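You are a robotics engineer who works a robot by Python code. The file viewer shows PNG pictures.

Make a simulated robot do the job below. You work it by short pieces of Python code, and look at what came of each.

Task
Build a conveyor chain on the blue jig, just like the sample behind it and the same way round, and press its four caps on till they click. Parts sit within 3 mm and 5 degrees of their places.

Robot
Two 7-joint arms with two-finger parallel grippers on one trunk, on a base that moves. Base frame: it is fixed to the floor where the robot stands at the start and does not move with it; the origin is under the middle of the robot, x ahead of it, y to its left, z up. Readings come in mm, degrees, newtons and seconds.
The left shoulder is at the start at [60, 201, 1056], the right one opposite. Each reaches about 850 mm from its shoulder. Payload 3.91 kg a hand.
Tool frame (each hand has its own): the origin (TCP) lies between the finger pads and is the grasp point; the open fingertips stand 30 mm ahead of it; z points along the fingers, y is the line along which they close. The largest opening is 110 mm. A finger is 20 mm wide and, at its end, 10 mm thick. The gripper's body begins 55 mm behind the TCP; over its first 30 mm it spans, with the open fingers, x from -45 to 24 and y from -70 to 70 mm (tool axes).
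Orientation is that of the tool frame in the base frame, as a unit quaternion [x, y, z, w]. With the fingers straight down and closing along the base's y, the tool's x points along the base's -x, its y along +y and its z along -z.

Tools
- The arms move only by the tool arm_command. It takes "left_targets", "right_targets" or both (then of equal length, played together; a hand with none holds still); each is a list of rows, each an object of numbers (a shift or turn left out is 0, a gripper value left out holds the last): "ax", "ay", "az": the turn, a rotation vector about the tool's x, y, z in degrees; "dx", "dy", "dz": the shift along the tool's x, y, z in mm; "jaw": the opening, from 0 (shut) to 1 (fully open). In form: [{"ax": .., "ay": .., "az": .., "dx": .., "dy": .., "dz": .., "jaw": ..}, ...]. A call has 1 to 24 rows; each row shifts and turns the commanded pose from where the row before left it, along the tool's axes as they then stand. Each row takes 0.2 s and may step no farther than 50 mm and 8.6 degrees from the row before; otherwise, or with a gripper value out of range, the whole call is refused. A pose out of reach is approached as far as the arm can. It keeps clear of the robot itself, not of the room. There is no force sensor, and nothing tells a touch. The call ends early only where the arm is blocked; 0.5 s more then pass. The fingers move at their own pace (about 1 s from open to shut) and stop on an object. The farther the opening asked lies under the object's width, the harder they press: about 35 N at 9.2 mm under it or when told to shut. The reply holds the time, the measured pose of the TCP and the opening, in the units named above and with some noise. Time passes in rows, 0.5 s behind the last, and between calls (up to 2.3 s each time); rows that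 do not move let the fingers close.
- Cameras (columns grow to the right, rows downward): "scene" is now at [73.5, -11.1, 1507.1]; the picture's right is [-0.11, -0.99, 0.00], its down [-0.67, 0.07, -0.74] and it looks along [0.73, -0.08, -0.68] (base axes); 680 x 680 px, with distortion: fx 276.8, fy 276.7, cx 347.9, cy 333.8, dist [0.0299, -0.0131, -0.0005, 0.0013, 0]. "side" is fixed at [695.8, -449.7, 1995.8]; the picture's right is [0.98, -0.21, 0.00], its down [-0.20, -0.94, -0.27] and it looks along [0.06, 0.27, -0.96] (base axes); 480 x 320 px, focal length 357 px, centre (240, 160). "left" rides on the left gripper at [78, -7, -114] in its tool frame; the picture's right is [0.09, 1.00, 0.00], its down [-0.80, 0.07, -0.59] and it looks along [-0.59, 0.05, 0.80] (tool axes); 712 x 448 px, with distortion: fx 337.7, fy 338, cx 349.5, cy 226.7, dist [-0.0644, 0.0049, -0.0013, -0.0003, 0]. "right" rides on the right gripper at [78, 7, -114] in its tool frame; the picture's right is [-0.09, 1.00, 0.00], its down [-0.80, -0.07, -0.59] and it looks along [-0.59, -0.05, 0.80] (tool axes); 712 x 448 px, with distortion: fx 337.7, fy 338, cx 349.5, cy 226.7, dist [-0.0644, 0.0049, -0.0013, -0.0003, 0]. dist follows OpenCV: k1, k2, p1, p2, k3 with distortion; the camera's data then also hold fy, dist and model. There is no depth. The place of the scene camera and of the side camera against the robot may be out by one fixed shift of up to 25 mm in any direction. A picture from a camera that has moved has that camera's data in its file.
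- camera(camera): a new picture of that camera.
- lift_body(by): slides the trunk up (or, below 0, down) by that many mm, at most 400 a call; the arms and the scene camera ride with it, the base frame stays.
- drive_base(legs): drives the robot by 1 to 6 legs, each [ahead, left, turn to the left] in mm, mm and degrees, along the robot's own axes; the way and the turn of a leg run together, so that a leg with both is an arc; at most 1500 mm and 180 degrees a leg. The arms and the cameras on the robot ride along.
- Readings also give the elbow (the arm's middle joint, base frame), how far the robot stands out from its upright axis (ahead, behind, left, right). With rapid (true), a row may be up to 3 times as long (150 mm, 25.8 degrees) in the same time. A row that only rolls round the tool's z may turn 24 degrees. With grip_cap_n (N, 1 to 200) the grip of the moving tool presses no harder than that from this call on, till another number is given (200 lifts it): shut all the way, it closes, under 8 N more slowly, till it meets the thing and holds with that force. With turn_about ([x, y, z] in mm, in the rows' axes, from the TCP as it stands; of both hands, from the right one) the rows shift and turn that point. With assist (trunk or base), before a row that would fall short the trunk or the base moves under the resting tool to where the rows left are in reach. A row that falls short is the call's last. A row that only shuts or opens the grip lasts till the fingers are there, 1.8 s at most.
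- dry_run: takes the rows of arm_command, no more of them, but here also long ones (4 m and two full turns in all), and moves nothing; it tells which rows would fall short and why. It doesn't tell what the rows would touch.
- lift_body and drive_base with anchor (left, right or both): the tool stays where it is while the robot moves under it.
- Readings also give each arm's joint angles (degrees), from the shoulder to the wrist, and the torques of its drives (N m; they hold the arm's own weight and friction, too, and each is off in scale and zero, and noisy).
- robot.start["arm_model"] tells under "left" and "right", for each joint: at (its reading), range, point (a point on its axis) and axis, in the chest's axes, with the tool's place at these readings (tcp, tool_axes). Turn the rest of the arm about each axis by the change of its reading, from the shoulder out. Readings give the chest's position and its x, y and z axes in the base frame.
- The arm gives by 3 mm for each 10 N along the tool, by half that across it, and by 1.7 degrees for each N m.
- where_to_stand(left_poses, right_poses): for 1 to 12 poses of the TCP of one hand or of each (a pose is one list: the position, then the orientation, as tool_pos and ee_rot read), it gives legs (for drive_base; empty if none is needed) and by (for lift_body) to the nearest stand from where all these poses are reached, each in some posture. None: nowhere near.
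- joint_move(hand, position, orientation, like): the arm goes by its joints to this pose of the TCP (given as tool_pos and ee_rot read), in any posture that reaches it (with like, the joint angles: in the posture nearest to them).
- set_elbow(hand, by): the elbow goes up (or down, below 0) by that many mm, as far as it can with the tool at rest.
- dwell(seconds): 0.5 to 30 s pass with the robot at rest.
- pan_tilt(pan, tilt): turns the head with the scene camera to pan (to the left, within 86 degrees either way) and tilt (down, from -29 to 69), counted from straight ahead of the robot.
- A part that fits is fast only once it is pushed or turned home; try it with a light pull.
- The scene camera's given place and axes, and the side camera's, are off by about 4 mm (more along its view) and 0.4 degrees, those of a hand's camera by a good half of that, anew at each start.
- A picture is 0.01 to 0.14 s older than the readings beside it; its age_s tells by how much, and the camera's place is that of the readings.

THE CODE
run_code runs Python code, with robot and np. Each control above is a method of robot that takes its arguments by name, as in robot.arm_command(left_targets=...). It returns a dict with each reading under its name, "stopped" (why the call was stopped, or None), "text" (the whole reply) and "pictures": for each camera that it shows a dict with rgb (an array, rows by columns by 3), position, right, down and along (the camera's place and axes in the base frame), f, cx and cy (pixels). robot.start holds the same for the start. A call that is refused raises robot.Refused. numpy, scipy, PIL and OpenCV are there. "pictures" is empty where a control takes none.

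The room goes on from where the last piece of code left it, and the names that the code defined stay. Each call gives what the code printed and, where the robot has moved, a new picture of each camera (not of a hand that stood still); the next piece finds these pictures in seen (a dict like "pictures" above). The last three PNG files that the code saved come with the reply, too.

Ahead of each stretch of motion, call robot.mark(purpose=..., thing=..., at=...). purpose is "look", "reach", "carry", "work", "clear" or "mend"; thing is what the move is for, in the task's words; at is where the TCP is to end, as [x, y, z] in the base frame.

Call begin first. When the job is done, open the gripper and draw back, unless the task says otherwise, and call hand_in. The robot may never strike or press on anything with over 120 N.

Request:
begin()

```text
The code runs in /workdir/runs/start0.
time: 0.0
left_tool_pos: [411.7, 361.6, 1155.9]
left_ee_rot: [0.0, 1.0, -0.001, -0.001]
left_finger_gap: 109.9
left_joint angles: [5.9, 7.1, -1.2, 81.6, -19.8, 88.8, -7.1]
left_joint torques: [-2.06, -10.98, 3.31, -6.84, -0.12, 0.06, 0.14]
left_elbow: [102.1, 317.0, 1370.5]
right_tool_pos: [334.2, -294.6, 1202.3]
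right_ee_rot: [0.0, 1.0, -0.001, -0.001]
right_finger_gap: 110.0
right_joint angles: [16.5, -6.7, 20.3, 91.4, -17.7, 96.0, 2.0]
right_joint torques: [-1.06, -7.1, 1.61, -6.77, -0.02, 0.0, 0.0]
right_elbow: [22.6, -304.6, 1375.8]
trunk travel left (down, up): [-500.0, 90.0]
robot x, y, heading: [-1.7, -5.1, 0.1]
stands out: [457.0, 287.0, 429.0, 365.0]
chest position: [1.1, -0.1, 1056.4]
chest axes: [[1.0, 0.0, -0.0011], [0.0, 1.0, -0.0001], [0.0011, 0.0001, 1.0]]
head pan, tilt: [-6.3, 42.5]
at 0 s; pictures: scene, right, left, side
```

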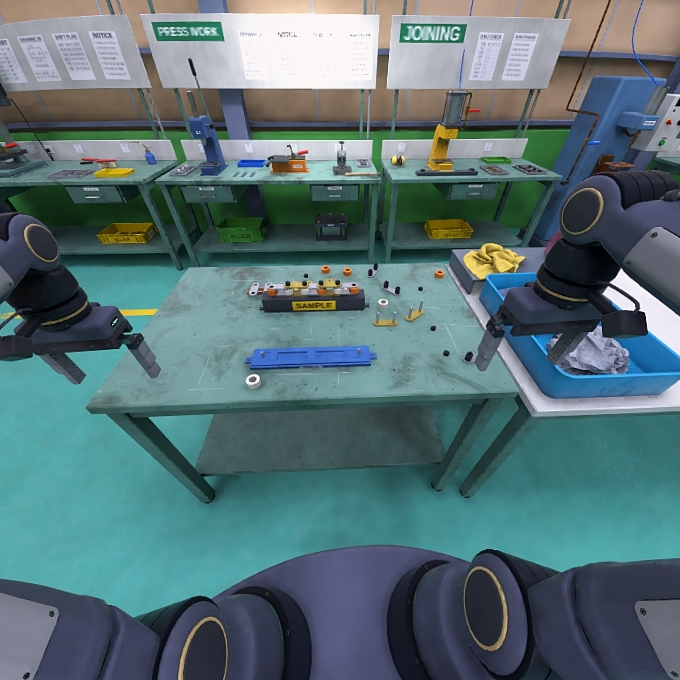

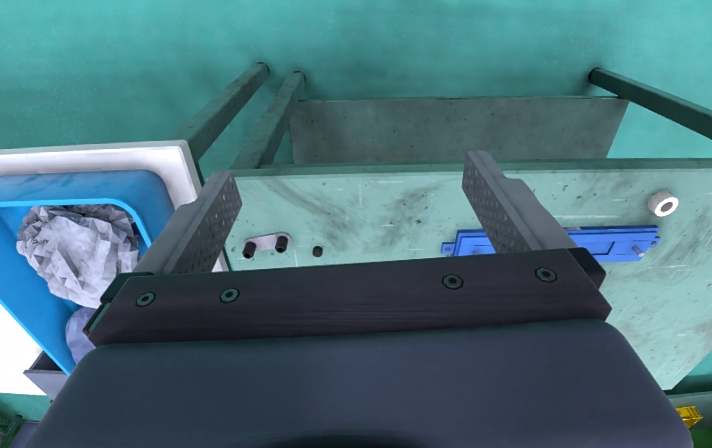

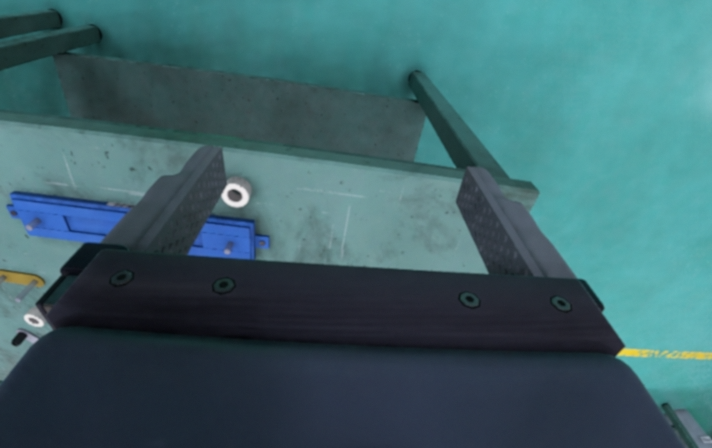

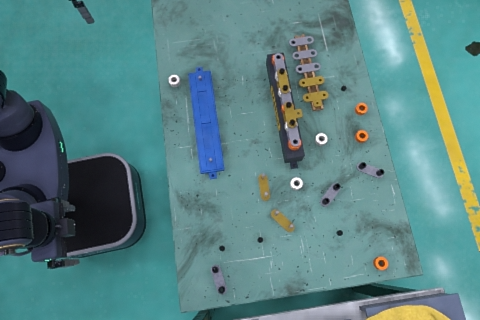

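```python
from PIL import Image
import cv2, json
S=robot.start
print(S.keys())
print({k:v for k,v in S.items() if k not in('pictures','text')})
for k,p in S['pictures'].items():
    print(k,{a:b for a,b in p.items() if a!='rgb'})
def crop(p,box,s,name):
    im=Image.fromarray(p['rgb'] if isinstance(p,dict) else p).crop(box)
    im=im.resize((int(im.width*s),int(im.height*s)),Image.BICUBIC); im.save(name)
crop(S['pictures']['scene'],(230,250,490,400),5,'a.png')
crop(S['pictures']['side'],(150,20,420,310),4,'b.png')
```

```text
dict_keys(['stopped', 'text', 'time', 'left_tool_pos', 'left_ee_rot', 'left_finger_gap', 'left_joint angles', 'left_joint torques', 'left_elbow', 'right_tool_pos', 'right_ee_rot', 'right_finger_gap', 'right_joint angles', 'right_joint torques', 'right_elbow', 'trunk travel left (down, up)', 'robot x, y, heading', 'stands out', 'chest position', 'chest axes', 'head pan, tilt', 'pictures', 'arm_model'])
{'stopped': None, 'time': 0.0, 'left_tool_pos': [411.7, 361.6, 1155.9], 'left_ee_rot': [0.0, 1.0, -0.001, -0.001], 'left_finger_gap': 109.9, 'left_joint angles': [5.9, 7.1, -1.2, 81.6, -19.8, 88.8, -7.1], 'left_joint torques': [-2.06, -10.98, 3.31, -6.84, -0.12, 0.06, 0.14], 'left_elbow': [102.1, 317.0, 1370.5], 'right_tool_pos': [334.2, -294.6, 1202.3], 'right_ee_rot': [0.0, 1.0, -0.001, -0.001], 'right_finger_gap': 110.0, 'right_joint angles': [16.5, -6.7, 20.3, 91.4, -17.7, 96.0, 2.0], 'right_joint torques': [-1.06, -7.1, 1.61, -6.77, -0.02, 0.0, 0.0], 'right_elbow': [22.6, -304.6, 1375.8], 'trunk travel left (down, up)': [-500.0, 90.0], 'robot x, y, heading': [-1.7, -5.1, 0.1], 'stands out': [457.0, 287.0, 429.0, 365.0], 'chest position': [1.1, -0.1, 1056.4], 'chest axes': [[1.0, 0.0, -0.0011], [0.0, 1.0, -0.0001], [0.0011, 0.0001, 1.0]], 'head pan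, tilt': [-6.3, 42.5], 'arm_model': {'left': {'at': [5.92, 7.07, -1.22, 81.64, -19.75, 88.78, -7.13], 'range': [[-129.0, 129.0], [-84.0, 118.0], [-147.0, 147.0], [2.0, 152.0], [-164.0, 164.0], [-115.0, 115.0], [-172.0, 172.0]], 'point': [[59.0, 146.1, -150.9], [58.8, 201.3, 0.3], [71.2, 237.0, 94.4], [99.9, 320.3, 314.0], [199.0, 332.7, 312.0], [409.4, 359.0, 307.7], [409.5, 359.0, 237.7]], 'axis': [[-0.001, 0.3428, 0.9394], [-0.1027, 0.9344, -0.3411], [-0.1215, -0.3521, -0.9281], [-0.1237, 0.9331, -0.3378], [-0.9921, -0.1242, 0.0202], [-0.1242, 0.9923, 0.0], [-0.0011, -0.0002, 1.0]], 'slides': [False, False, False, False, False, False, False], 'tcp': [409.6, 359.1, 102.7], 'tool_axes': [[-1.0, 0.0, -0.0011], [0.0, 1.0, 0.0002], [0.0011, 0.0002, -1.0]]}, 'right': {'at': [16.5, -6.75, 20.31, 91.38, -17.74, 95.98, 1.98], 'range': [[-129.0, 129.0], [-84.0, 118.0], [-147.0, 147.0], [2.0, 152.0], [-164.0, 164.0], [-115.0, 115.0], [-172.0, 172.0]], 'point': [[59.0, -146.3, -150.9], [58.8, -201.5, 0.3], [47.3, -232.9, 96.0], [20.4, -306.1, 319.4], [119.6, -302.7, 329.9], [330.5, -295.6, 352.2], [330.6, -295.5, 282.2]], 'axis': [[0.001, 0.343, -0.9393], [0.2837, 0.9006, 0.3292], [-0.1137, -0.3093, 0.9442], [-0.0644, 0.9506, 0.3037], [0.9939, 0.0337, 0.1053], [-0.0339, 0.9994, 0.0006], [0.001, 0.0007, -1.0]], 'slides': [False, False, False, False, False, False, False], 'tcp': [330.7, -295.4, 147.2], 'tool_axes': [[-1.0, 0.0006, -0.001], [0.0006, 1.0, 0.0007], [0.001, 0.0007, -1.0]]}}}
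scene {'position': array([  73.5,  -11.1, 1507.1]), 'right': array([-1.101e-01, -9.939e-01,  2.000e-04]), 'down': array([-0.6727,  0.0743, -0.7361]), 'along': array([ 0.7316, -0.0812, -0.6768]), 'f': 276.8, 'cx': 347.9, 'cy': 333.8, 'fy': 276.7, 'dist': array([ 0.0299, -0.0131, -0.0005,  0.0013,  0.    ]), 'model': 'radial', 'age_s': 0.021}
right {'position': array([ 255.1, -290. , 1316.6]), 'right': array([8.830e-02, 9.961e-01, 8.000e-04]), 'down': array([ 0.8021, -0.0716,  0.5928]), 'along': array([ 0.5906, -0.0517, -0.8053]), 'f': 337.7, 'cx': 349.5, 'cy': 226.7, 'fy': 338.0, 'dist': array([-0.0644,  0.0049, -0.0013, -0.0003,  0.    ]), 'model': 'radial', 'age_s': 0.043}
left {'position': array([ 334.2,  352.4, 1270.4]), 'right': array([-8.810e-02,  9.961e-01, -2.000e-04]), 'down': array([0.8026, 0.0711, 0.5922]), 'along': array([ 0.5899,  0.0521, -0.8058]), 'f': 337.7, 'cx': 349.5, 'cy': 226.7, 'fy': 338.0, 'dist': array([-0.0644,  0.0049, -0.0013, -0.0003,  0.    ]), 'model': 'radial', 'age_s': 0.037}
side {'position': array([ 695.8, -449.7, 1995.8]), 'right': array([ 0.9787, -0.2054,  0.    ]), 'down': array([-0.1977, -0.9419, -0.2715]), 'along': array([ 0.0558,  0.2657, -0.9624]), 'f': 357.0, 'cx': 240.0, 'cy': 160.0, 'age_s': 0.034}
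at 0 s; pictures: a.png, b.png
```

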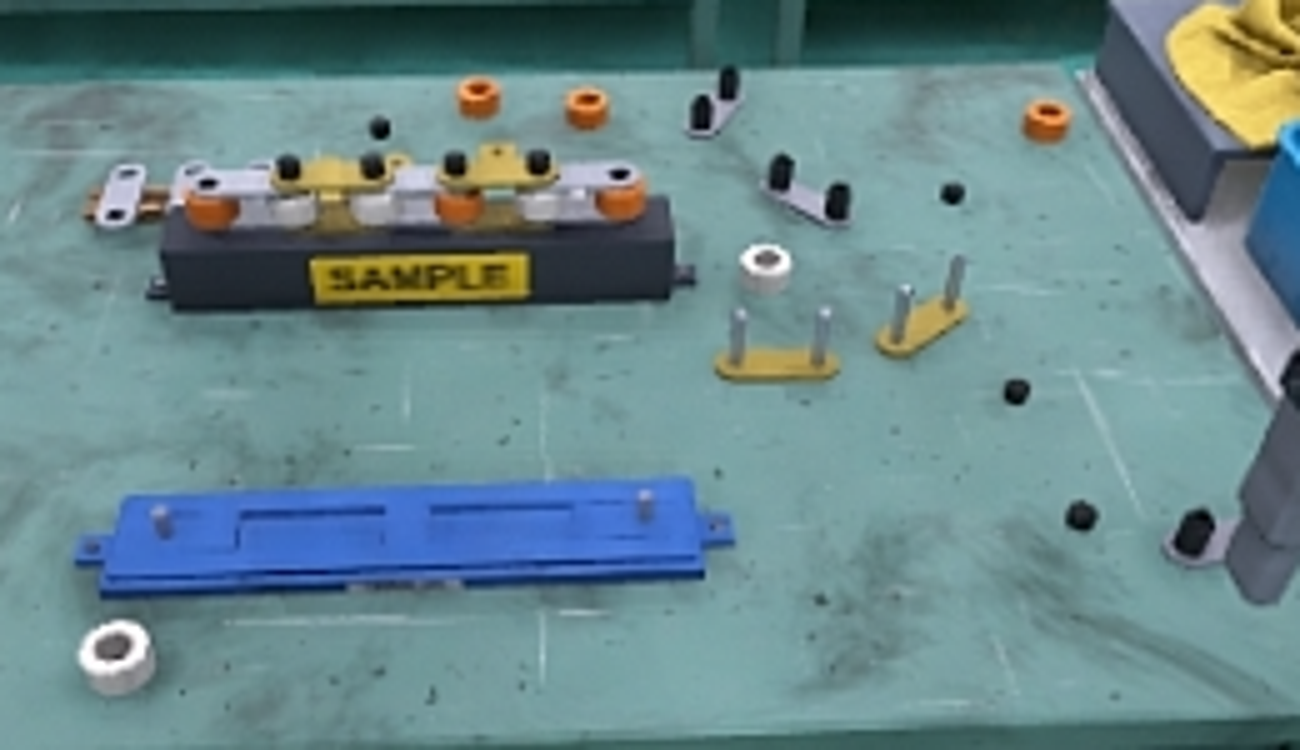

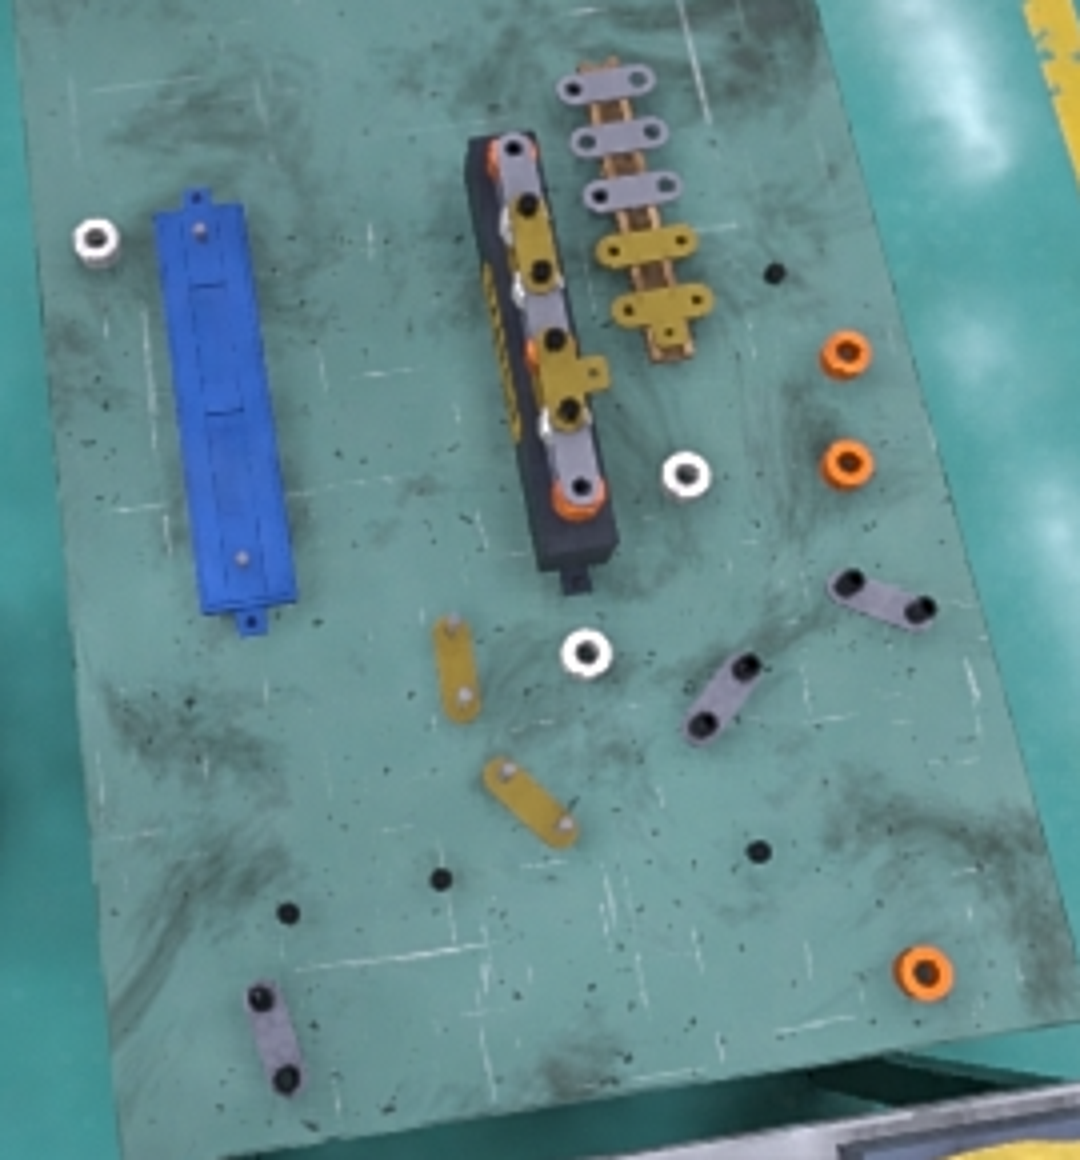

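```python
from scipy.spatial.transform import Rotation as Rot
def avgpic(cam,n=8):
    ps=[robot.camera(camera=cam)['pictures'][cam] for _ in range(n)]
    p=dict(ps[-1]); p['rgb']=np.mean([q['rgb'].astype(float) for q in ps],0).round().astype(np.uint8)
    return p
def KD(p):
    K=np.array([[p['f'],0,p['cx']],[0,p.get('fy',p['f']),p['cy']],[0,0,1.]])
    return K,np.array(p.get('dist',np.zeros(5)),float)
def Rc(p): return np.array([p['right'],p['down'],p['along']],float)
def proj(p,X):
    X=np.atleast_2d(np.array(X,float)); K,D=KD(p)
    c=(X-p['position'])@Rc(p).T
    return cv2.projectPoints(c,np.zeros(3),np.zeros(3),K,D)[0][:,0,:]
def ray(p,uv):
    K,D=KD(p)
    n=cv2.undistortPointsIter(np.array(uv,float).reshape(-1,1,2),K,D,None,None,(3,50,1e-9))[:,0,:]
    d=np.c_[n,np.ones(len(n))]@Rc(p)
    return d/np.linalg.norm(d,axis=1)[:,None]
def onz(p,uv,z):
    d=ray(p,uv); t=(z-p['position'][2])/d[:,2]
    return p['position']+d*t[:,None]
def tri(obs):
    A=np.zeros((3,3));b=np.zeros(3)
    for p,uv in obs:
        d=ray(p,uv)[0];M=np.eye(3)-np.outer(d,d);A+=M;b+=M@p['position']
    X=np.linalg.solve(A,b)
    return X,[np.round(proj(p,X)[0]-uv,1) for p,uv in obs]
sc0=avgpic('scene');sd0=avgpic('side');r0=avgpic('right',4);l0=avgpic('left',4)
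r=robot.camera(camera='scene');print(r['text'])
crop(sc0,(240,255,380,325),10,'a.png')
crop(sd0,(255,25,355,175),8,'b.png')
crop(sc0,(235,335,385,400),9,'c.png')
```

```text
taken
at 0 s; pictures: a.png, b.png, c.png
```

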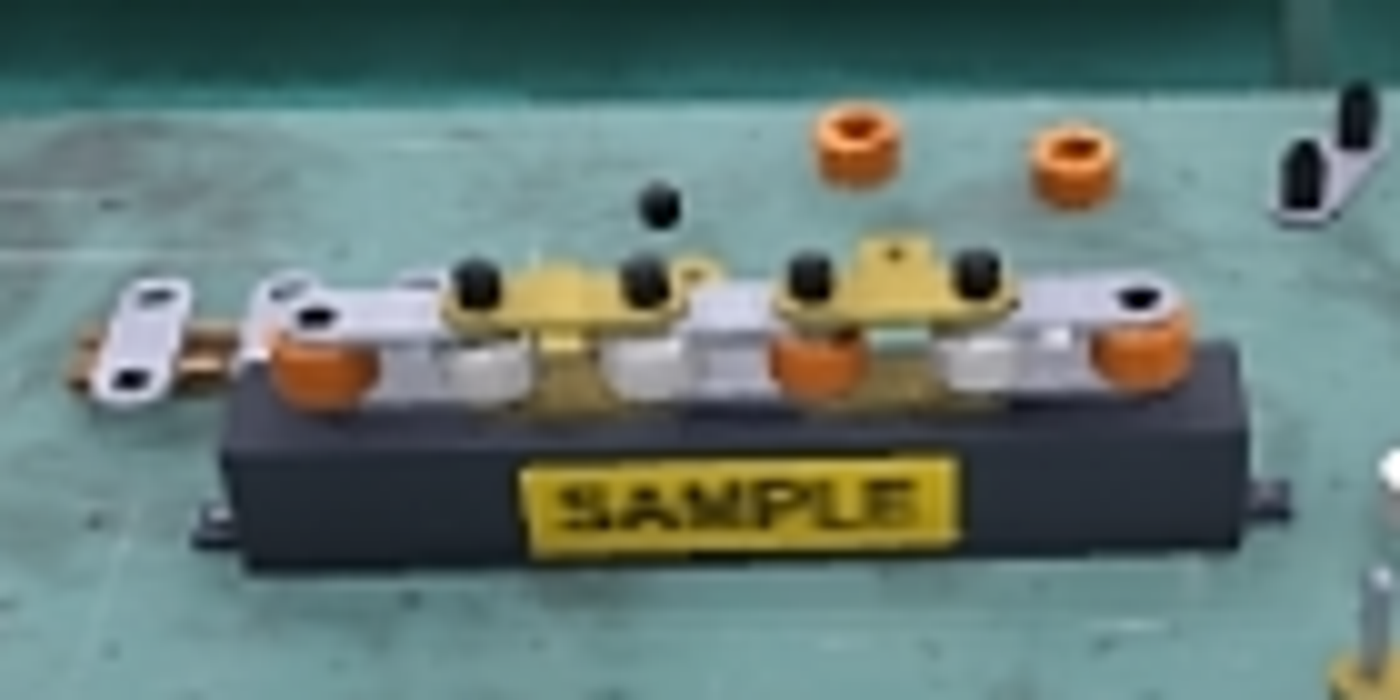

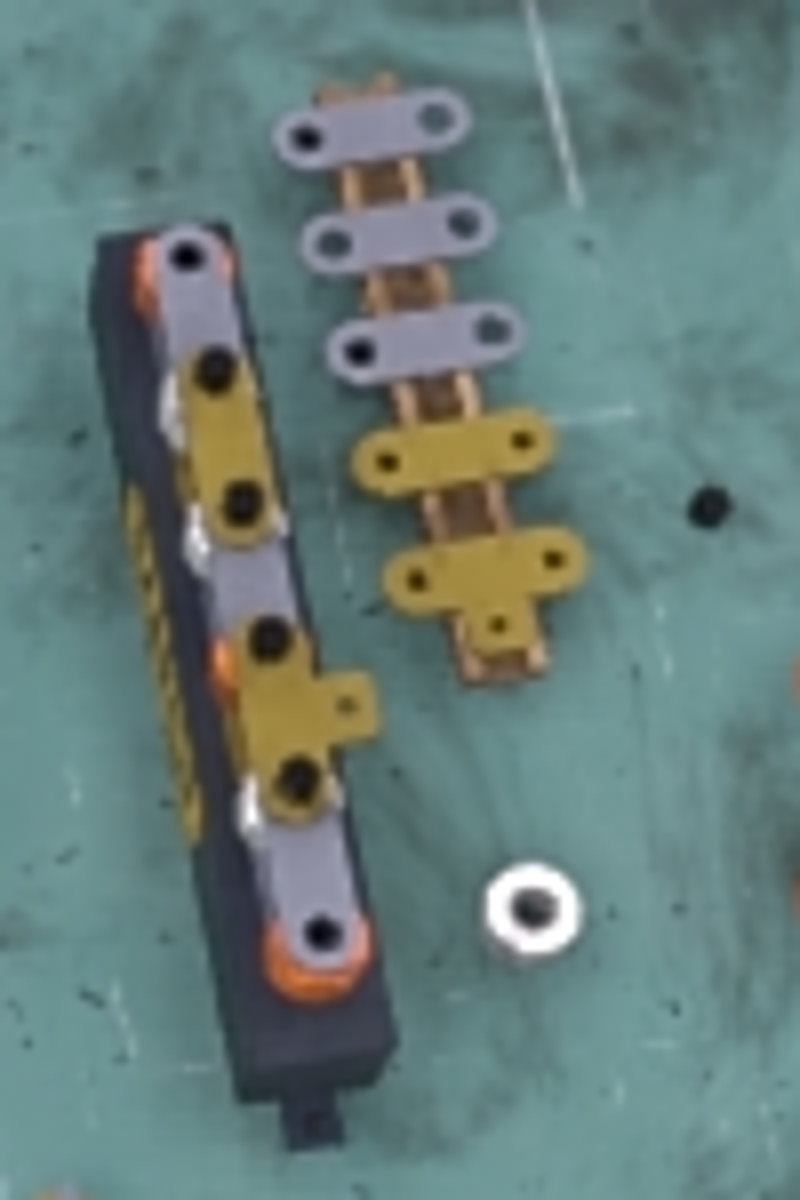

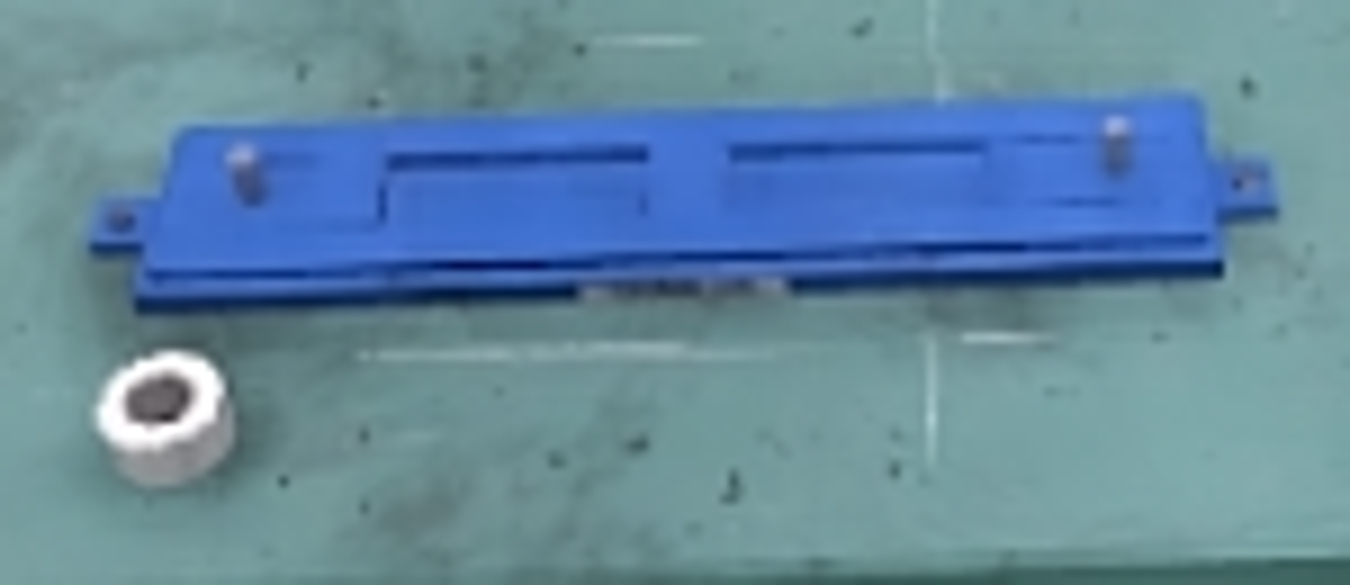

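```python
def px(xy,o,s): return np.array(o)+(np.array(xy,float)+0.5)/s-0.5
A=lambda x,y:px((x,y),(230,250),5); B=lambda x,y:px((x,y),(150,20),4)
pts={'W1':((117,648),(96,239)),'W2':((766,260),(586,653)),'O1':((479,89),(847,352)),'O2':((587,99),(849,462)),'O3':((1047,112),(925,971)),
'pegL':((160,514),(200,230)),'pegR':((645,496),(242,557)),'earL':((93,549),(197,198)),'earR':((716,526),(252,622)),
'P1a':((740,314),(453,622)),'P1b':((824,313),(464,695)),'P2a':((905,290),(507,769)),'P2b':((958,260),(566,824)),
'C1':((380,127),(774,273)),'C2':((952,192),(759,852)),'C3':((1016,390),(441,879)),'C4':((1081,515),(288,913)),
'B1a':((1197,519),(261,996)),'B2a':((781,161),(747,664)),'B2b':((838,190),(703,724)),'B3a':((702,102),(850,581)),'B3b':((729,72),(921,607)),
'S1':((207,183),(513,148)),'S6':((619,174),(581,486)),'Sc1':((288,163),(527,204)),'Sc4':((538,158),(569,409)),'R1a':((114,214),(573,89)),'R1b':((127,173),(638,79))}
for k,(a,b) in pts.items():
    X,e=tri([(sc0,A(*a)),(sd0,B(*b))]);print(k,X.round(1),e)
crop(l0,(0,160,300,360),4,'a.png');crop(r0,(220,170,700,290),3,'b.png')
```

```text
W1 [595.  199.6 872.7] [array([1.6, 0.6]), array([ 0. , -1.4])]
W2 [ 924.2 -246.2  872.2] [array([1.3, 0.5]), array([ 0.4, -1.7])]
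O1 [1205.1  -38.7  875.9] [array([1.1, 0.6]), array([ 0.2, -1.6])]
O2 [1177.7 -134.3  875.4] [array([1.1, 0.5]), array([ 0.3, -1.6])]
O3 [1114.6 -537.7  872.6] [array([1.1, 0.4]), array([ 0.5, -1.6])]
pegL [685.8 182.7 886.3] [array([1.7, 0.7]), array([ 0. , -1.6])]
pegR [ 668.4 -115.3  886.7] [array([1.5, 0.6]), array([ 0.3, -1.5])]
earL [688.3 230.2 857.7] [array([1.6, 0.7]), array([-0. , -1.5])]
earR [ 665.8 -162.1  856.3] [array([1.6, 0.7]), array([ 0.4, -1.6])]
P1a [ 822.3 -205.   902.1] [array([1.7, 0.7]), array([ 0.5, -2. ])]
P1b [ 817.7 -263.8  901.6] [array([1.6, 0.6]), array([ 0.5, -1.9])]
P2a [ 836.9 -327.   902.3] [array([1.5, 0.6]), array([ 0.5, -1.8])]
P2b [ 871.3 -376.7  900. ] [array([1.4, 0.5]), array([ 0.5, -1.7])]
C1 [1170.7   51.6  862.6] [array([1.2, 0.6]), array([ 0.2, -1.6])]
C2 [1020.7 -425.9  858.2] [array([1.3, 0.5]), array([ 0.5, -1.7])]
C3 [ 772.3 -395.6  857.1] [array([1.4, 0.5]), array([ 0.5, -1.5])]
C4 [ 650.6 -396.6  856.3] [array([1.5, 0.5]), array([ 0.6, -1.5])]
B1a [ 620.1 -453.   878.4] [array([1.5, 0.5]), array([ 0.6, -1.4])]
B2a [1045.1 -282.9  883.1] [array([1.3, 0.5]), array([ 0.4, -1.7])]
B2b [ 998.9 -321.1  881.5] [array([1.5, 0.6]), array([ 0.5, -2. ])]
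B3a [1145.1 -233.7  884.2] [array([1.3, 0.6]), array([ 0.4, -1.9])]
B3b [1194.  -266.6  885.1] [array([1.2, 0.5]), array([ 0.4, -1.8])]
S1 [953.6 166.8 951.6] [array([1.4, 0.7]), array([ 0. , -1.7])]
S6 [ 936.9 -131.6  949.8] [array([1.2, 0.6]), array([ 0.3, -1.6])]
Sc1 [949.1 106.1 966.9] [array([1.5, 0.8]), array([ 0.1, -1.8])]
Sc4 [939.8 -72.9 965.3] [array([1.3, 0.6]), array([ 0.2, -1.7])]
R1a [1040.2  261.5  872.8] [array([1.5, 0.8]), array([ 0. , -1.8])]
R1b [1100.3  259.3  873. ] [array([1.4, 0.7]), array([ 0. , -1.8])]
at 0 s; pictures: a.png, b.png
```

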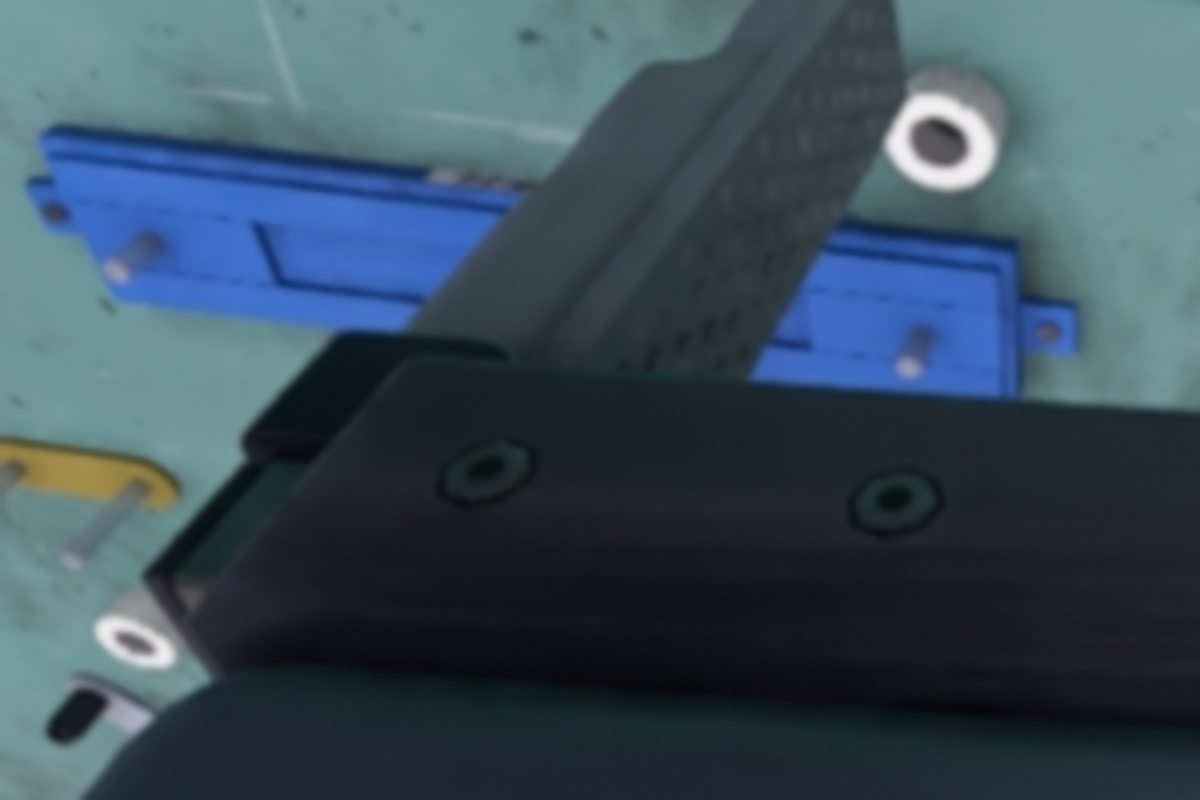

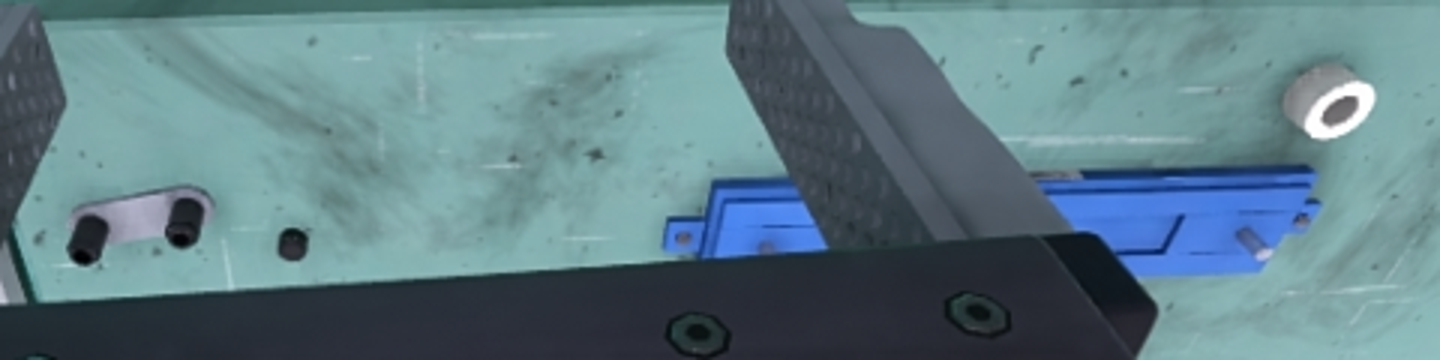

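```python
L=lambda x,y:px((x,y),(0,160),4); R_=lambda x,y:px((x,y),(220,170),3)
for k,(a,b) in {'W1':((939,143),(1341,110)),'pegL':((908,365),(1263,253)),'earL':((1047,332),(1303,219)),'earR':((56,212),(684,238))}.items():
    X,e=tri([(l0,L(*a)),(r0,R_(*b))]);print(k,X.round(1),e)
for k,uv in {'tblFL':(86,406),'tblFR':(519,391),'tblBL':(189,268),'tblBR':(445,263)}.items(): print(k,onz(sc0,uv,850).round())
print('base front', onz(sd0,(135,200),300).round(),onz(sd0,(143,200),150).round(), 'chest',onz(sd0,(65,180),1100).round())
print('leg',onz(sc0,(210,501),0).round(),onz(sc0,(438,490),0).round())
X,e=tri([(sc0,(196,472)),(r0,(617,97))]);print('shelf',X,e)
X,e=tri([(sc0,(443,463)),(r0,(297,100))]);print('shelf',X,e)
crop(sd0,(0,0,480,320),3,'a.png')
print(robot.start['text'])
```

```text
W1 [588.8 214.  869.1] [array([-0. ,  0.3]), array([ 0. , -0.2])]
pegL [679.3 196.1 884.1] [array([-0. ,  0.3]), array([-0. , -0.2])]
earL [681.  242.9 856.1] [array([ 0., -0.]), array([0., 0.])]
earR [ 656.2 -149.3  858.1] [array([ 0., -0.]), array([0., 0.])]
tblFL [[575. 646. 850.]]
tblFR [[ 492. -546.  850.]]
tblBL [[1317.  599.  850.]]
tblBR [[1233. -610.  850.]]
base front [[262. -73. 300.]] [[264. -48. 150.]] chest [[ 297. -162. 1100.]]
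leg [[591. 601.   0.]] [[ 517. -509.    0.]]
shelf [652.45671693 624.81319425 152.35835161] [array([1. , 3.8]), array([1.7, 4.7])]
shelf [ 525.96011729 -467.89041584  300.81585223] [array([0.3, 0.3]), array([0.3, 0.4])]
time: 0.0
left_tool_pos: [411.7, 361.6, 1155.9]
left_ee_rot: [0.0, 1.0, -0.001, -0.001]
left_finger_gap: 109.9
left_joint angles: [5.9, 7.1, -1.2, 81.6, -19.8, 88.8, -7.1]
left_joint torques: [-2.06, -10.98, 3.31, -6.84, -0.12, 0.06, 0.14]
left_elbow: [102.1, 317.0, 1370.5]
right_tool_pos: [334.2, -294.6, 1202.3]
right_ee_rot: [0.0, 1.0, -0.001, -0.001]
right_finger_gap: 110.0
right_joint angles: [16.5, -6.7, 20.3, 91.4, -17.7, 96.0, 2.0]
right_joint torques: [-1.06, -7.1, 1.61, -6.77, -0.02, 0.0, 0.0]
right_elbow: [22.6, -304.6, 1375.8]
trunk travel left (down, up): [-500.0, 90.0]
robot x, y, heading: [-1.7, -5.1, 0.1]
stands out: [457.0, 287.0, 429.0, 365.0]
chest position: [1.1, -0.1, 1056.4]
chest axes: [[1.0, 0.0, -0.0011], [0.0, 1.0, -0.0001], [0.0011, 0.0001, 1.0]]
head pan, tilt: [-6.3, 42.5]
at 0 s; pictures: a.png
```

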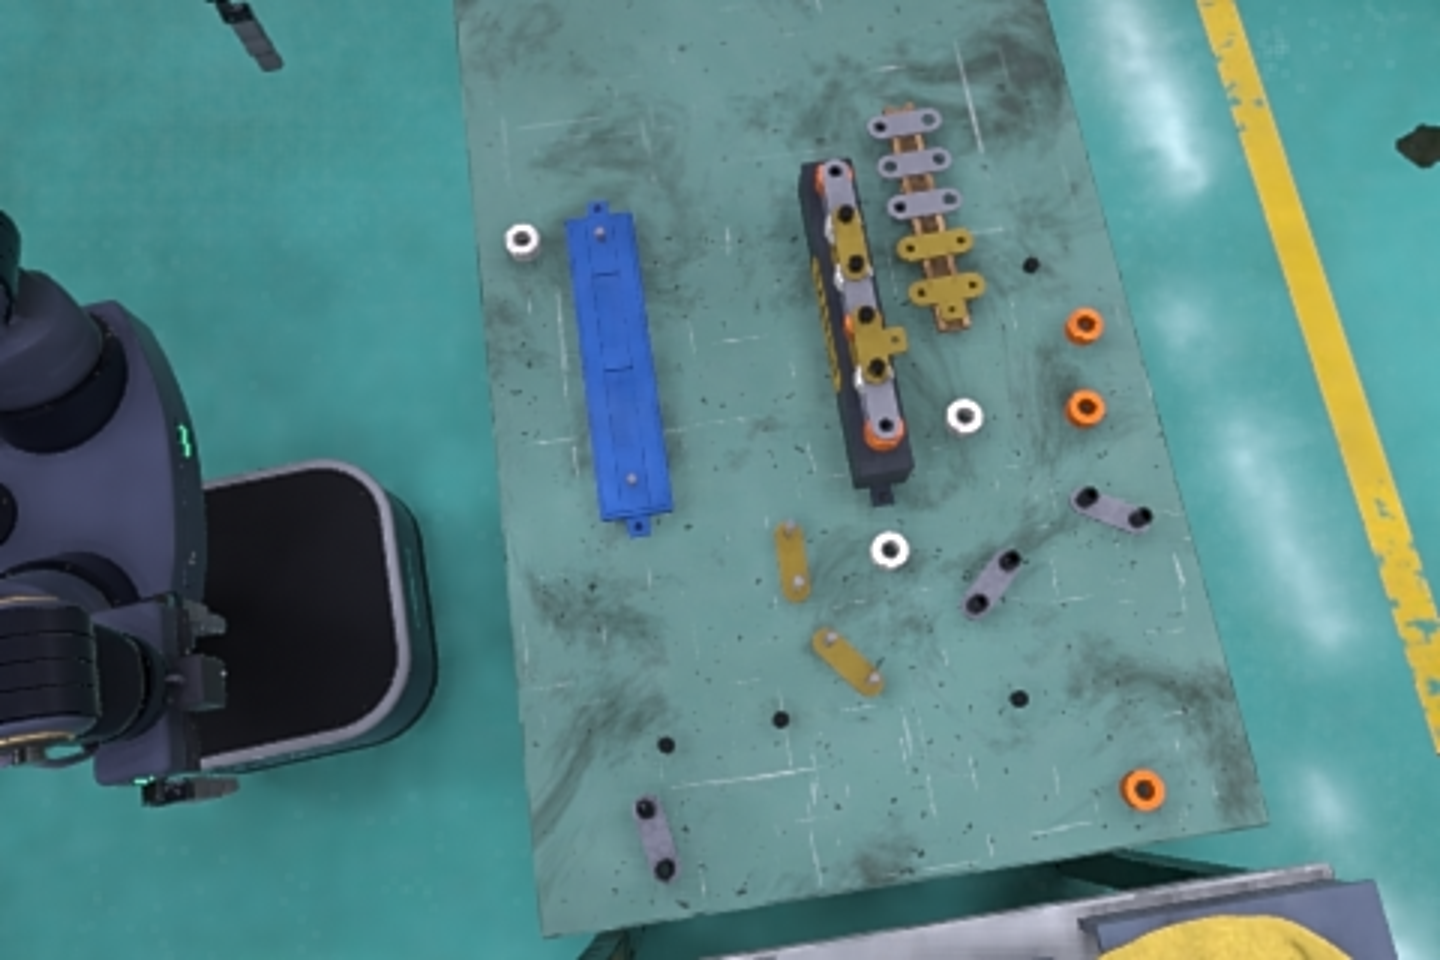

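```python
OFF=np.array([-7,13.3,-2])
sc=dict(sc0);sc['position']=sc0['position']+OFF; sd=dict(sd0); sd['position']=sd0['position']+OFF
for z in (0,100,200,300,400,500):
    print(z,onz(sd,[(68,161),(105,154),(72,255),(110,248),(131,190),(135,215),(145,215),(75,257)],z)[:,:2].round().tolist())
print('shelfR',tri([(sc,(443,463)),(r0,(297,100)),(l0,(57,55))]))
print('shelfL',tri([(sc,(196,472)),(r0,(629,100)),(l0,(425,101))]))
print('tblFL',tri([(sc,(86,406)),(l0,(538,193))]))
print('tblFR',tri([(sc,(519,391)),(r0,(212,178)),(sd,(180.5,312))]))
for z in (700,800,850,900): print('chest',z,onz(sd,[(67,170),(65,140),(55,115),(40,101),(62,148)],z)[:,:2].round().tolist(), onz(sc,[(345,545),(240,570),(450,552)],z)[:,:2].round().tolist())
down=[0,1,0,0]
for nm,P in {'O1':[1198,-26,870],'O3':[1108,-525,870],'rack':[1063,273,880],'jig':[668,46,900],'P2':[847,-338,870]}.items():
    for h in('left','right'):
        try: r=robot.where_to_stand(**{h+'_poses':[P+down]}); print(nm,h,r['text'])
        except Exception as e: print(e)
crop(sc0,(60,380,560,680),3,'a.png');crop(r0,(150,40,712,200),2.5,'b.png');crop(l0,(0,0,560,220),2.5,'c.png')
```

```text
0 [[-173.0, 313.0], [41.0, 311.0], [-193.0, -221.0], [12.0, -227.0], [163.0, 68.0], [168.0, -77.0], [222.0, -88.0], [-178.0, -235.0]]
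100 [[-130.0, 275.0], [74.0, 274.0], [-148.0, -232.0], [46.0, -237.0], [190.0, 43.0], [194.0, -95.0], [245.0, -106.0], [-134.0, -245.0]]
200 [[-86.0, 238.0], [106.0, 236.0], [-104.0, -243.0], [80.0, -248.0], [216.0, 17.0], [220.0, -113.0], [269.0, -123.0], [-91.0, -255.0]]
300 [[-43.0, 200.0], [139.0, 199.0], [-60.0, -254.0], [114.0, -258.0], [242.0, -8.0], [246.0, -131.0], [292.0, -141.0], [-47.0, -265.0]]
400 [[-0.0, 163.0], [171.0, 161.0], [-16.0, -264.0], [148.0, -269.0], [269.0, -33.0], [272.0, -149.0], [316.0, -158.0], [-4.0, -275.0]]
500 [[43.0, 125.0], [204.0, 124.0], [28.0, -275.0], [182.0, -279.0], [295.0, -58.0], [298.0, -167.0], [339.0, -176.0], [40.0, -285.0]]
shelfR (array([ 545.70129242, -479.67636112,  236.20195147]), [array([ 0.3, -0.5]), array([0.3, 1.2]), array([ 0.3, -2. ])])
shelfL (array([619.24215664, 605.79290829, 227.73527095]), [array([0.5, 2.3]), array([ 2.1, -1.2]), array([-1.1,  4.3])])
tblFL (array([541.27303473, 627.03180518, 881.1486939 ]), [array([-0.6,  0.4]), array([-0.9,  0.6])])
tblFR (array([ 487.75145096, -538.19620735,  840.21618835]), [array([0.3, 0.6]), array([-4.4, -0.2]), array([ 0.9, -2.5])])
chest 700 [[123.0, 16.0], [125.0, 136.0], [94.0, 248.0], [40.0, 320.0], [111.0, 106.0]] [[214.0, -7.0], [195.0, 228.0], [175.0, -245.0]]
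chest 800 [[167.0, -19.0], [168.0, 92.0], [140.0, 195.0], [91.0, 262.0], [156.0, 64.0]] [[195.0, -6.0], [179.0, 200.0], [162.0, -214.0]]
chest 850 [[189.0, -37.0], [190.0, 70.0], [163.0, 168.0], [116.0, 232.0], [178.0, 43.0]] [[186.0, -5.0], [171.0, 186.0], [155.0, -199.0]]
chest 900 [[211.0, -54.0], [212.0, 48.0], [186.0, 142.0], [141.0, 203.0], [201.0, 22.0]] [[177.0, -5.0], [163.0, 172.0], [148.0, -184.0]]
O1 left legs: None
by: None
O1 right legs: None
by: None
O3 left legs: None
by: None
O3 right legs: None
by: None
rack left legs: [[300.0, 300.0, 0.0], [0.0, 0.0, -90.0]]
by: -100.0
rack right legs: [[900.0, 975.0, 0.0]]
by: 0.0
jig left legs: [[150.0, 0.0, 0.0]]
by: 0.0
jig right legs: [[150.0, 75.0, 0.0]]
by: 0.0
P2 left legs: [[225.0, -300.0, 0.0], [0.0, 0.0, -30.0]]
by: -100.0
P2 right legs: [[225.0, -75.0, 0.0], [0.0, 0.0, 15.0]]
by: 0.0
at 0 s; pictures: scene, side, a.png, b.png, c.png
```

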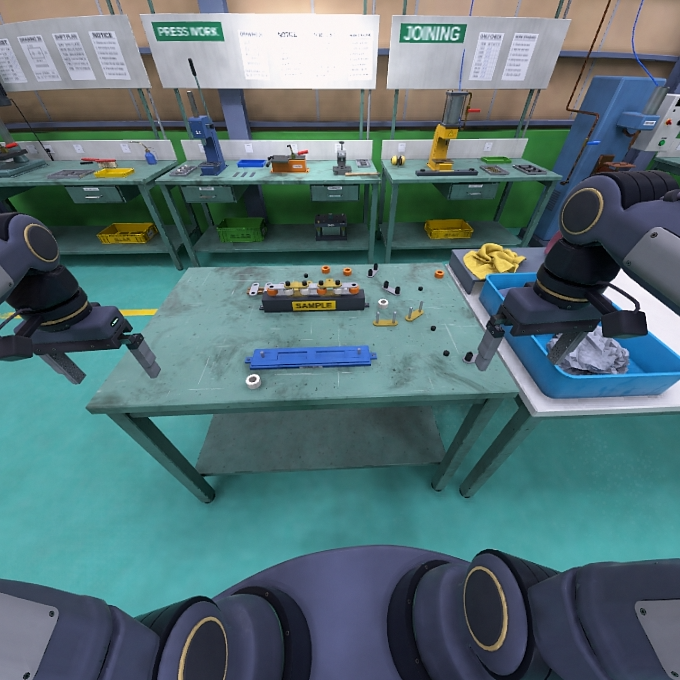

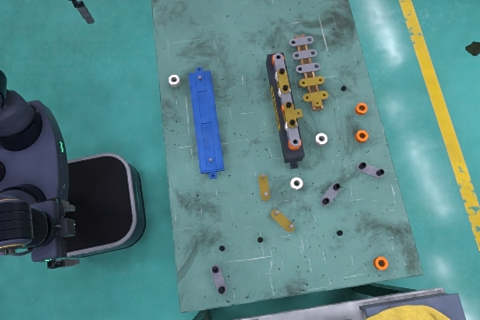

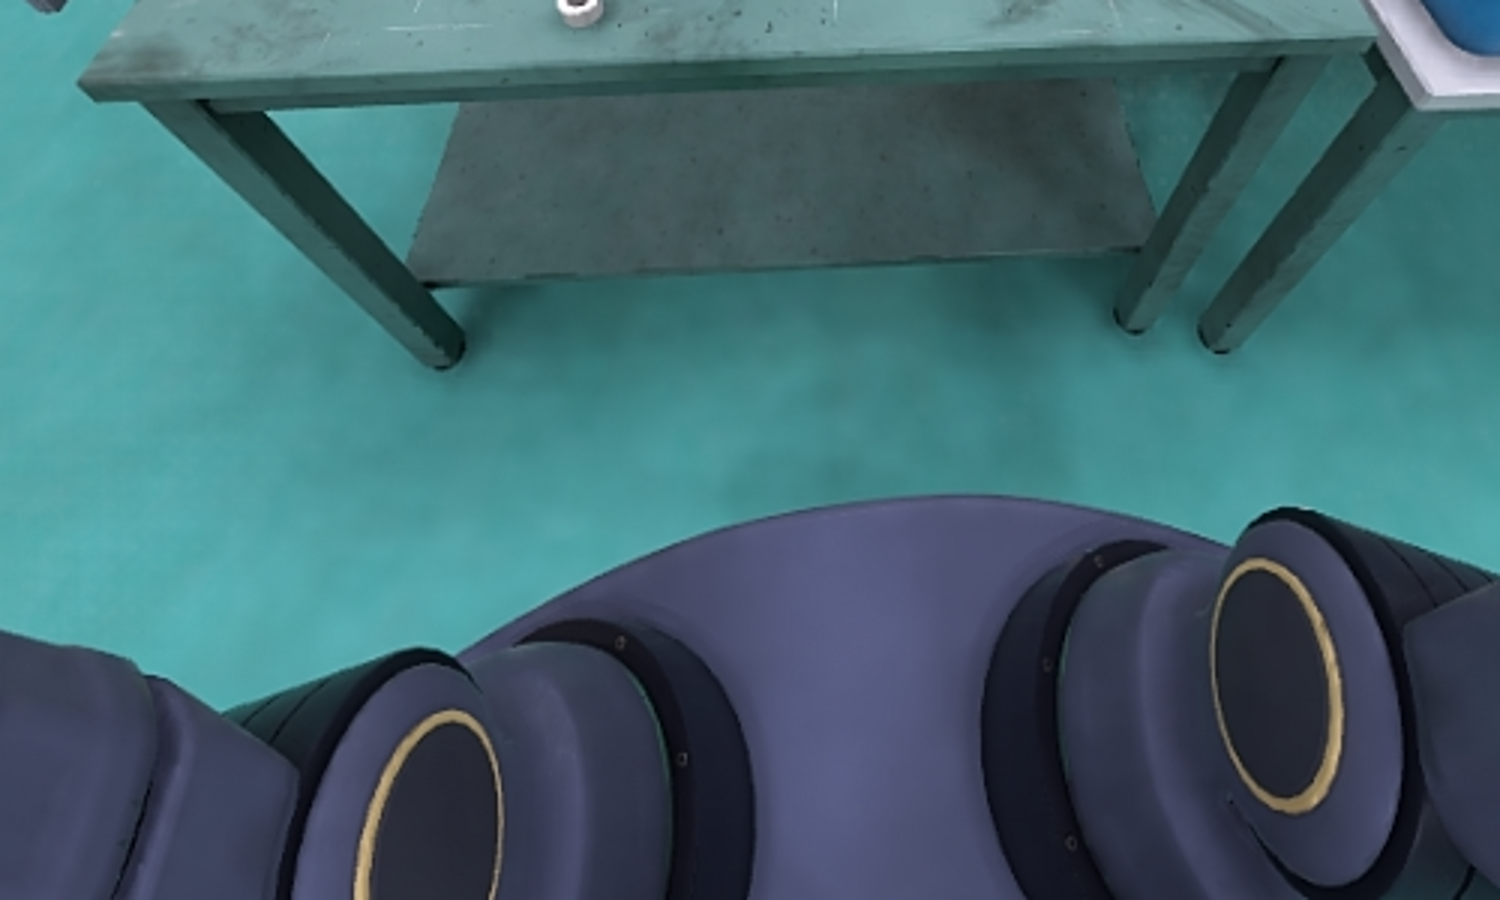

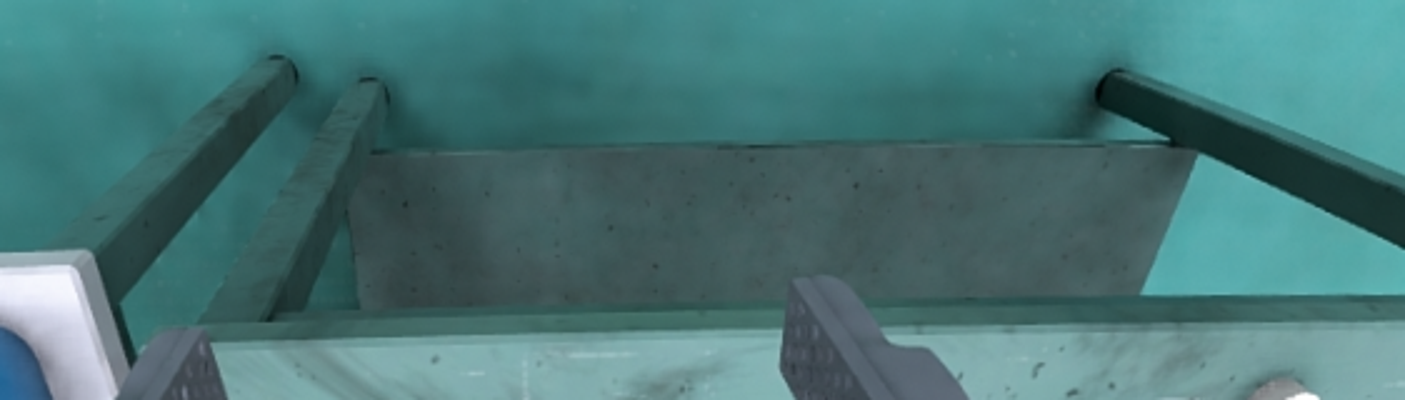

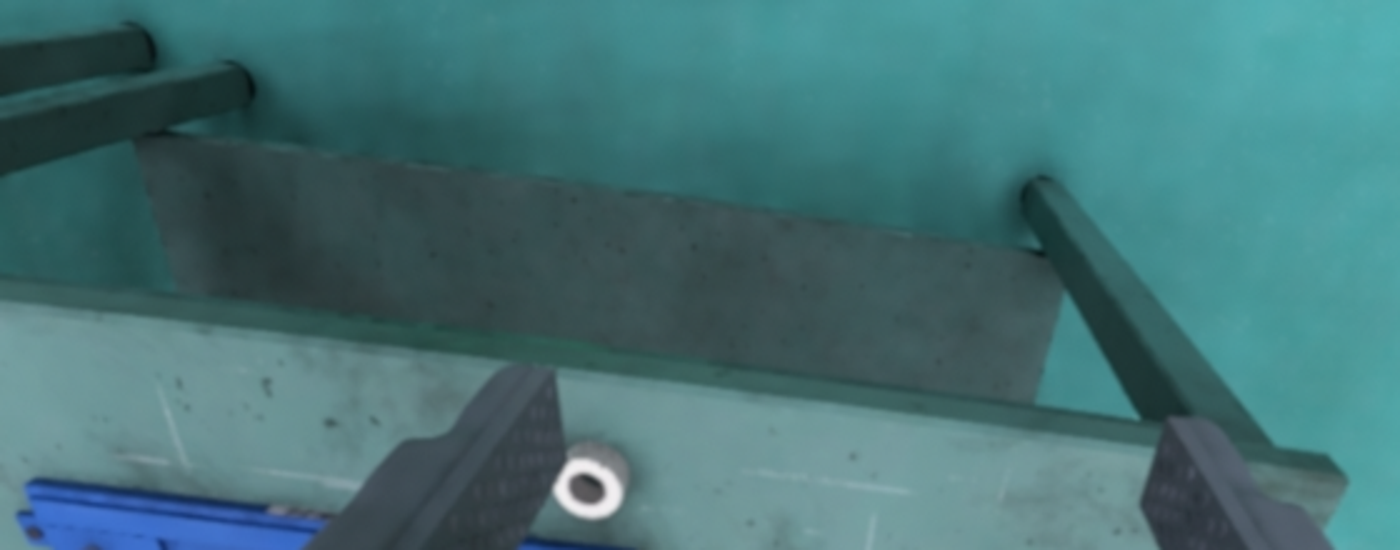

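```python
from scipy.optimize import least_squares
AM=robot.start['arm_model']['right']
Q0=np.array(AM['at']);RG=np.array(AM['range']);PT=np.array(AM['point']);AX=np.array(AM['axis']);AX/=np.linalg.norm(AX,axis=1)[:,None]
TCP0=np.array(AM['tcp']);TA0=np.array(AM['tool_axes']).T
def fk(q,full=False):
    R=np.eye(3);t=np.zeros(3);pts=[]
    for i in range(7):
        pts.append(R@PT[i]+t)
        Ri=Rot.from_rotvec(AX[i]*np.radians(q[i]-Q0[i])).as_matrix()
        t=R@(PT[i]-Ri@PT[i])+t;R=R@Ri
    return (R@TCP0+t,R@TA0,np.array(pts)) if full else (R@TCP0+t,R@TA0)
def Rz(a): return Rot.from_euler('z',a,degrees=True).as_matrix()
PSI=-3.9
def ns(p): p=np.array(p,float); return (Rz(-PSI)@np.r_[p[:2],0])[:2]
def xy(n,s): return (Rz(PSI)@np.array([n,s,0.]))[:2]
def ori(yaw,tilt=0):
    # yaw: heading of tool +x (camera side) in base frame; tilt>0: fingers lean toward that heading (camera on top)
    R0=np.array([[1,0,0],[0,-1,0],[0,0,-1.]])
    return Rz(yaw)@Rot.from_euler('y',-tilt,degrees=True).as_matrix()@R0
def ik(P,R,base,q0,zc=1056,w=0.02,m=3):
    Rb=Rz(base[2]);Pc=Rb.T@(np.array(P,float)-np.array([base[0],base[1],zc]));Rcx=Rb.T@R
    def f(q):
        p,r=fk(q);return np.r_[p-Pc,Rot.from_matrix(r@Rcx.T).as_rotvec()*300,(q-q0)*w]
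    s=least_squares(f,np.clip(q0,RG[:,0]+m+.1,RG[:,1]-m-.1),bounds=(RG[:,0]+m,RG[:,1]-m))
    return s.x,np.linalg.norm(s.fun[:6]),Rb@fk(s.x,True)[2][3]+np.array([base[0],base[1],zc])
print(ori(0,30).round(2))
print('white corner',[ (z,ns(onz(sc,(532,413),z)[0]).round()) for z in (750,800,850)], 'legs',ns(onz(sc,(465,497),0)[0]).round(),ns(onz(sc,(438,490),0)[0]).round())
print(tri([(sc,(533,413)),(r0,(186,143))]))
print('edge',[ns(onz(sd,uv,849)[0]).round() for uv in [(152,2),(163,130),(180.5,311),(422,274),(350,2)]],[ns(onz(sc,uv,849)[0]).round() for uv in [(86,406),(300,398),(519,391)]])
for k,(a,b) in pts.items():
    X,e=tri([(sc,A(*a)),(sd,B(*b))]);print(k,X.round(),ns(X).round(),end=' | ')
r=robot.camera(camera='right');print(r.keys())
crop(sd0,(0,60,160,290),6,'a.png')
```

```text
[[ 0.87  0.    0.5 ]
 [ 0.   -1.    0.  ]
 [ 0.5   0.   -0.87]]
white corner [(750, array([ 507., -572.])), (800, array([ 478., -534.])), (850, array([ 449., -496.]))] legs [ 507. -581.] [ 542. -459.]
(array([ 449.45172674, -583.89751592,  780.8979509 ]), [array([0.4, 0.2]), array([0.5, 0.4])])
edge [array([516., 597.]), array([516.,  73.]), array([ 522., -507.]), array([1262., -504.]), array([1263.,  492.])] [array([521., 695.]), array([520., 121.]), array([ 519., -497.])]
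W1 [588. 213. 871.] [572. 252.] | W2 [ 917. -233.  870.] [ 931. -170.] | O1 [1198.  -25.  874.] [1197.   56.] | O2 [1171. -121.  873.] [1176.  -41.] | O3 [1108. -524.  871.] [1141. -448.] | pegL [679. 196. 884.] [664. 242.] | pegR [ 661. -102.  885.] [667. -57.] | earL [681. 244. 856.] [663. 289.] | earR [ 659. -149.  854.] [ 667. -104.] | P1a [ 815. -192.  900.] [ 826. -136.] | P1b [ 811. -251.  900.] [ 826. -195.] | P2a [ 830. -314.  900.] [ 849. -257.] | P2b [ 864. -363.  898.] [ 887. -304.] | C1 [1164.   65.  861.] [1157.  144.] | C2 [1014. -413.  856.] [1039. -343.] | C3 [ 765. -382.  855.] [ 790. -329.] | C4 [ 644. -383.  854.] [ 668. -339.] | B1a [ 613. -440.  876.] [ 642. -397.] | B2a [1038. -270.  881.] [1054. -198.] | B2b [ 992. -308.  879.] [1011. -240.] | B3a [1138. -220.  882.] [1151. -142.] | B3b [1187. -253.  883.] [1202. -172.] | S1 [947. 180. 950.] [932. 244.] | S6 [ 930. -118.  948.] [936. -55.] | Sc1 [942. 119. 965.] [932. 183.] | Sc4 [933. -60. 963.] [935.   4.] | R1a [1033.  275.  871.] [1012.  344.] | R1b [1093.  273.  871.] [1072.  346.] | dict_keys(['stopped', 'text', 'taken', 'pictures'])
at 0 s; pictures: a.png
```

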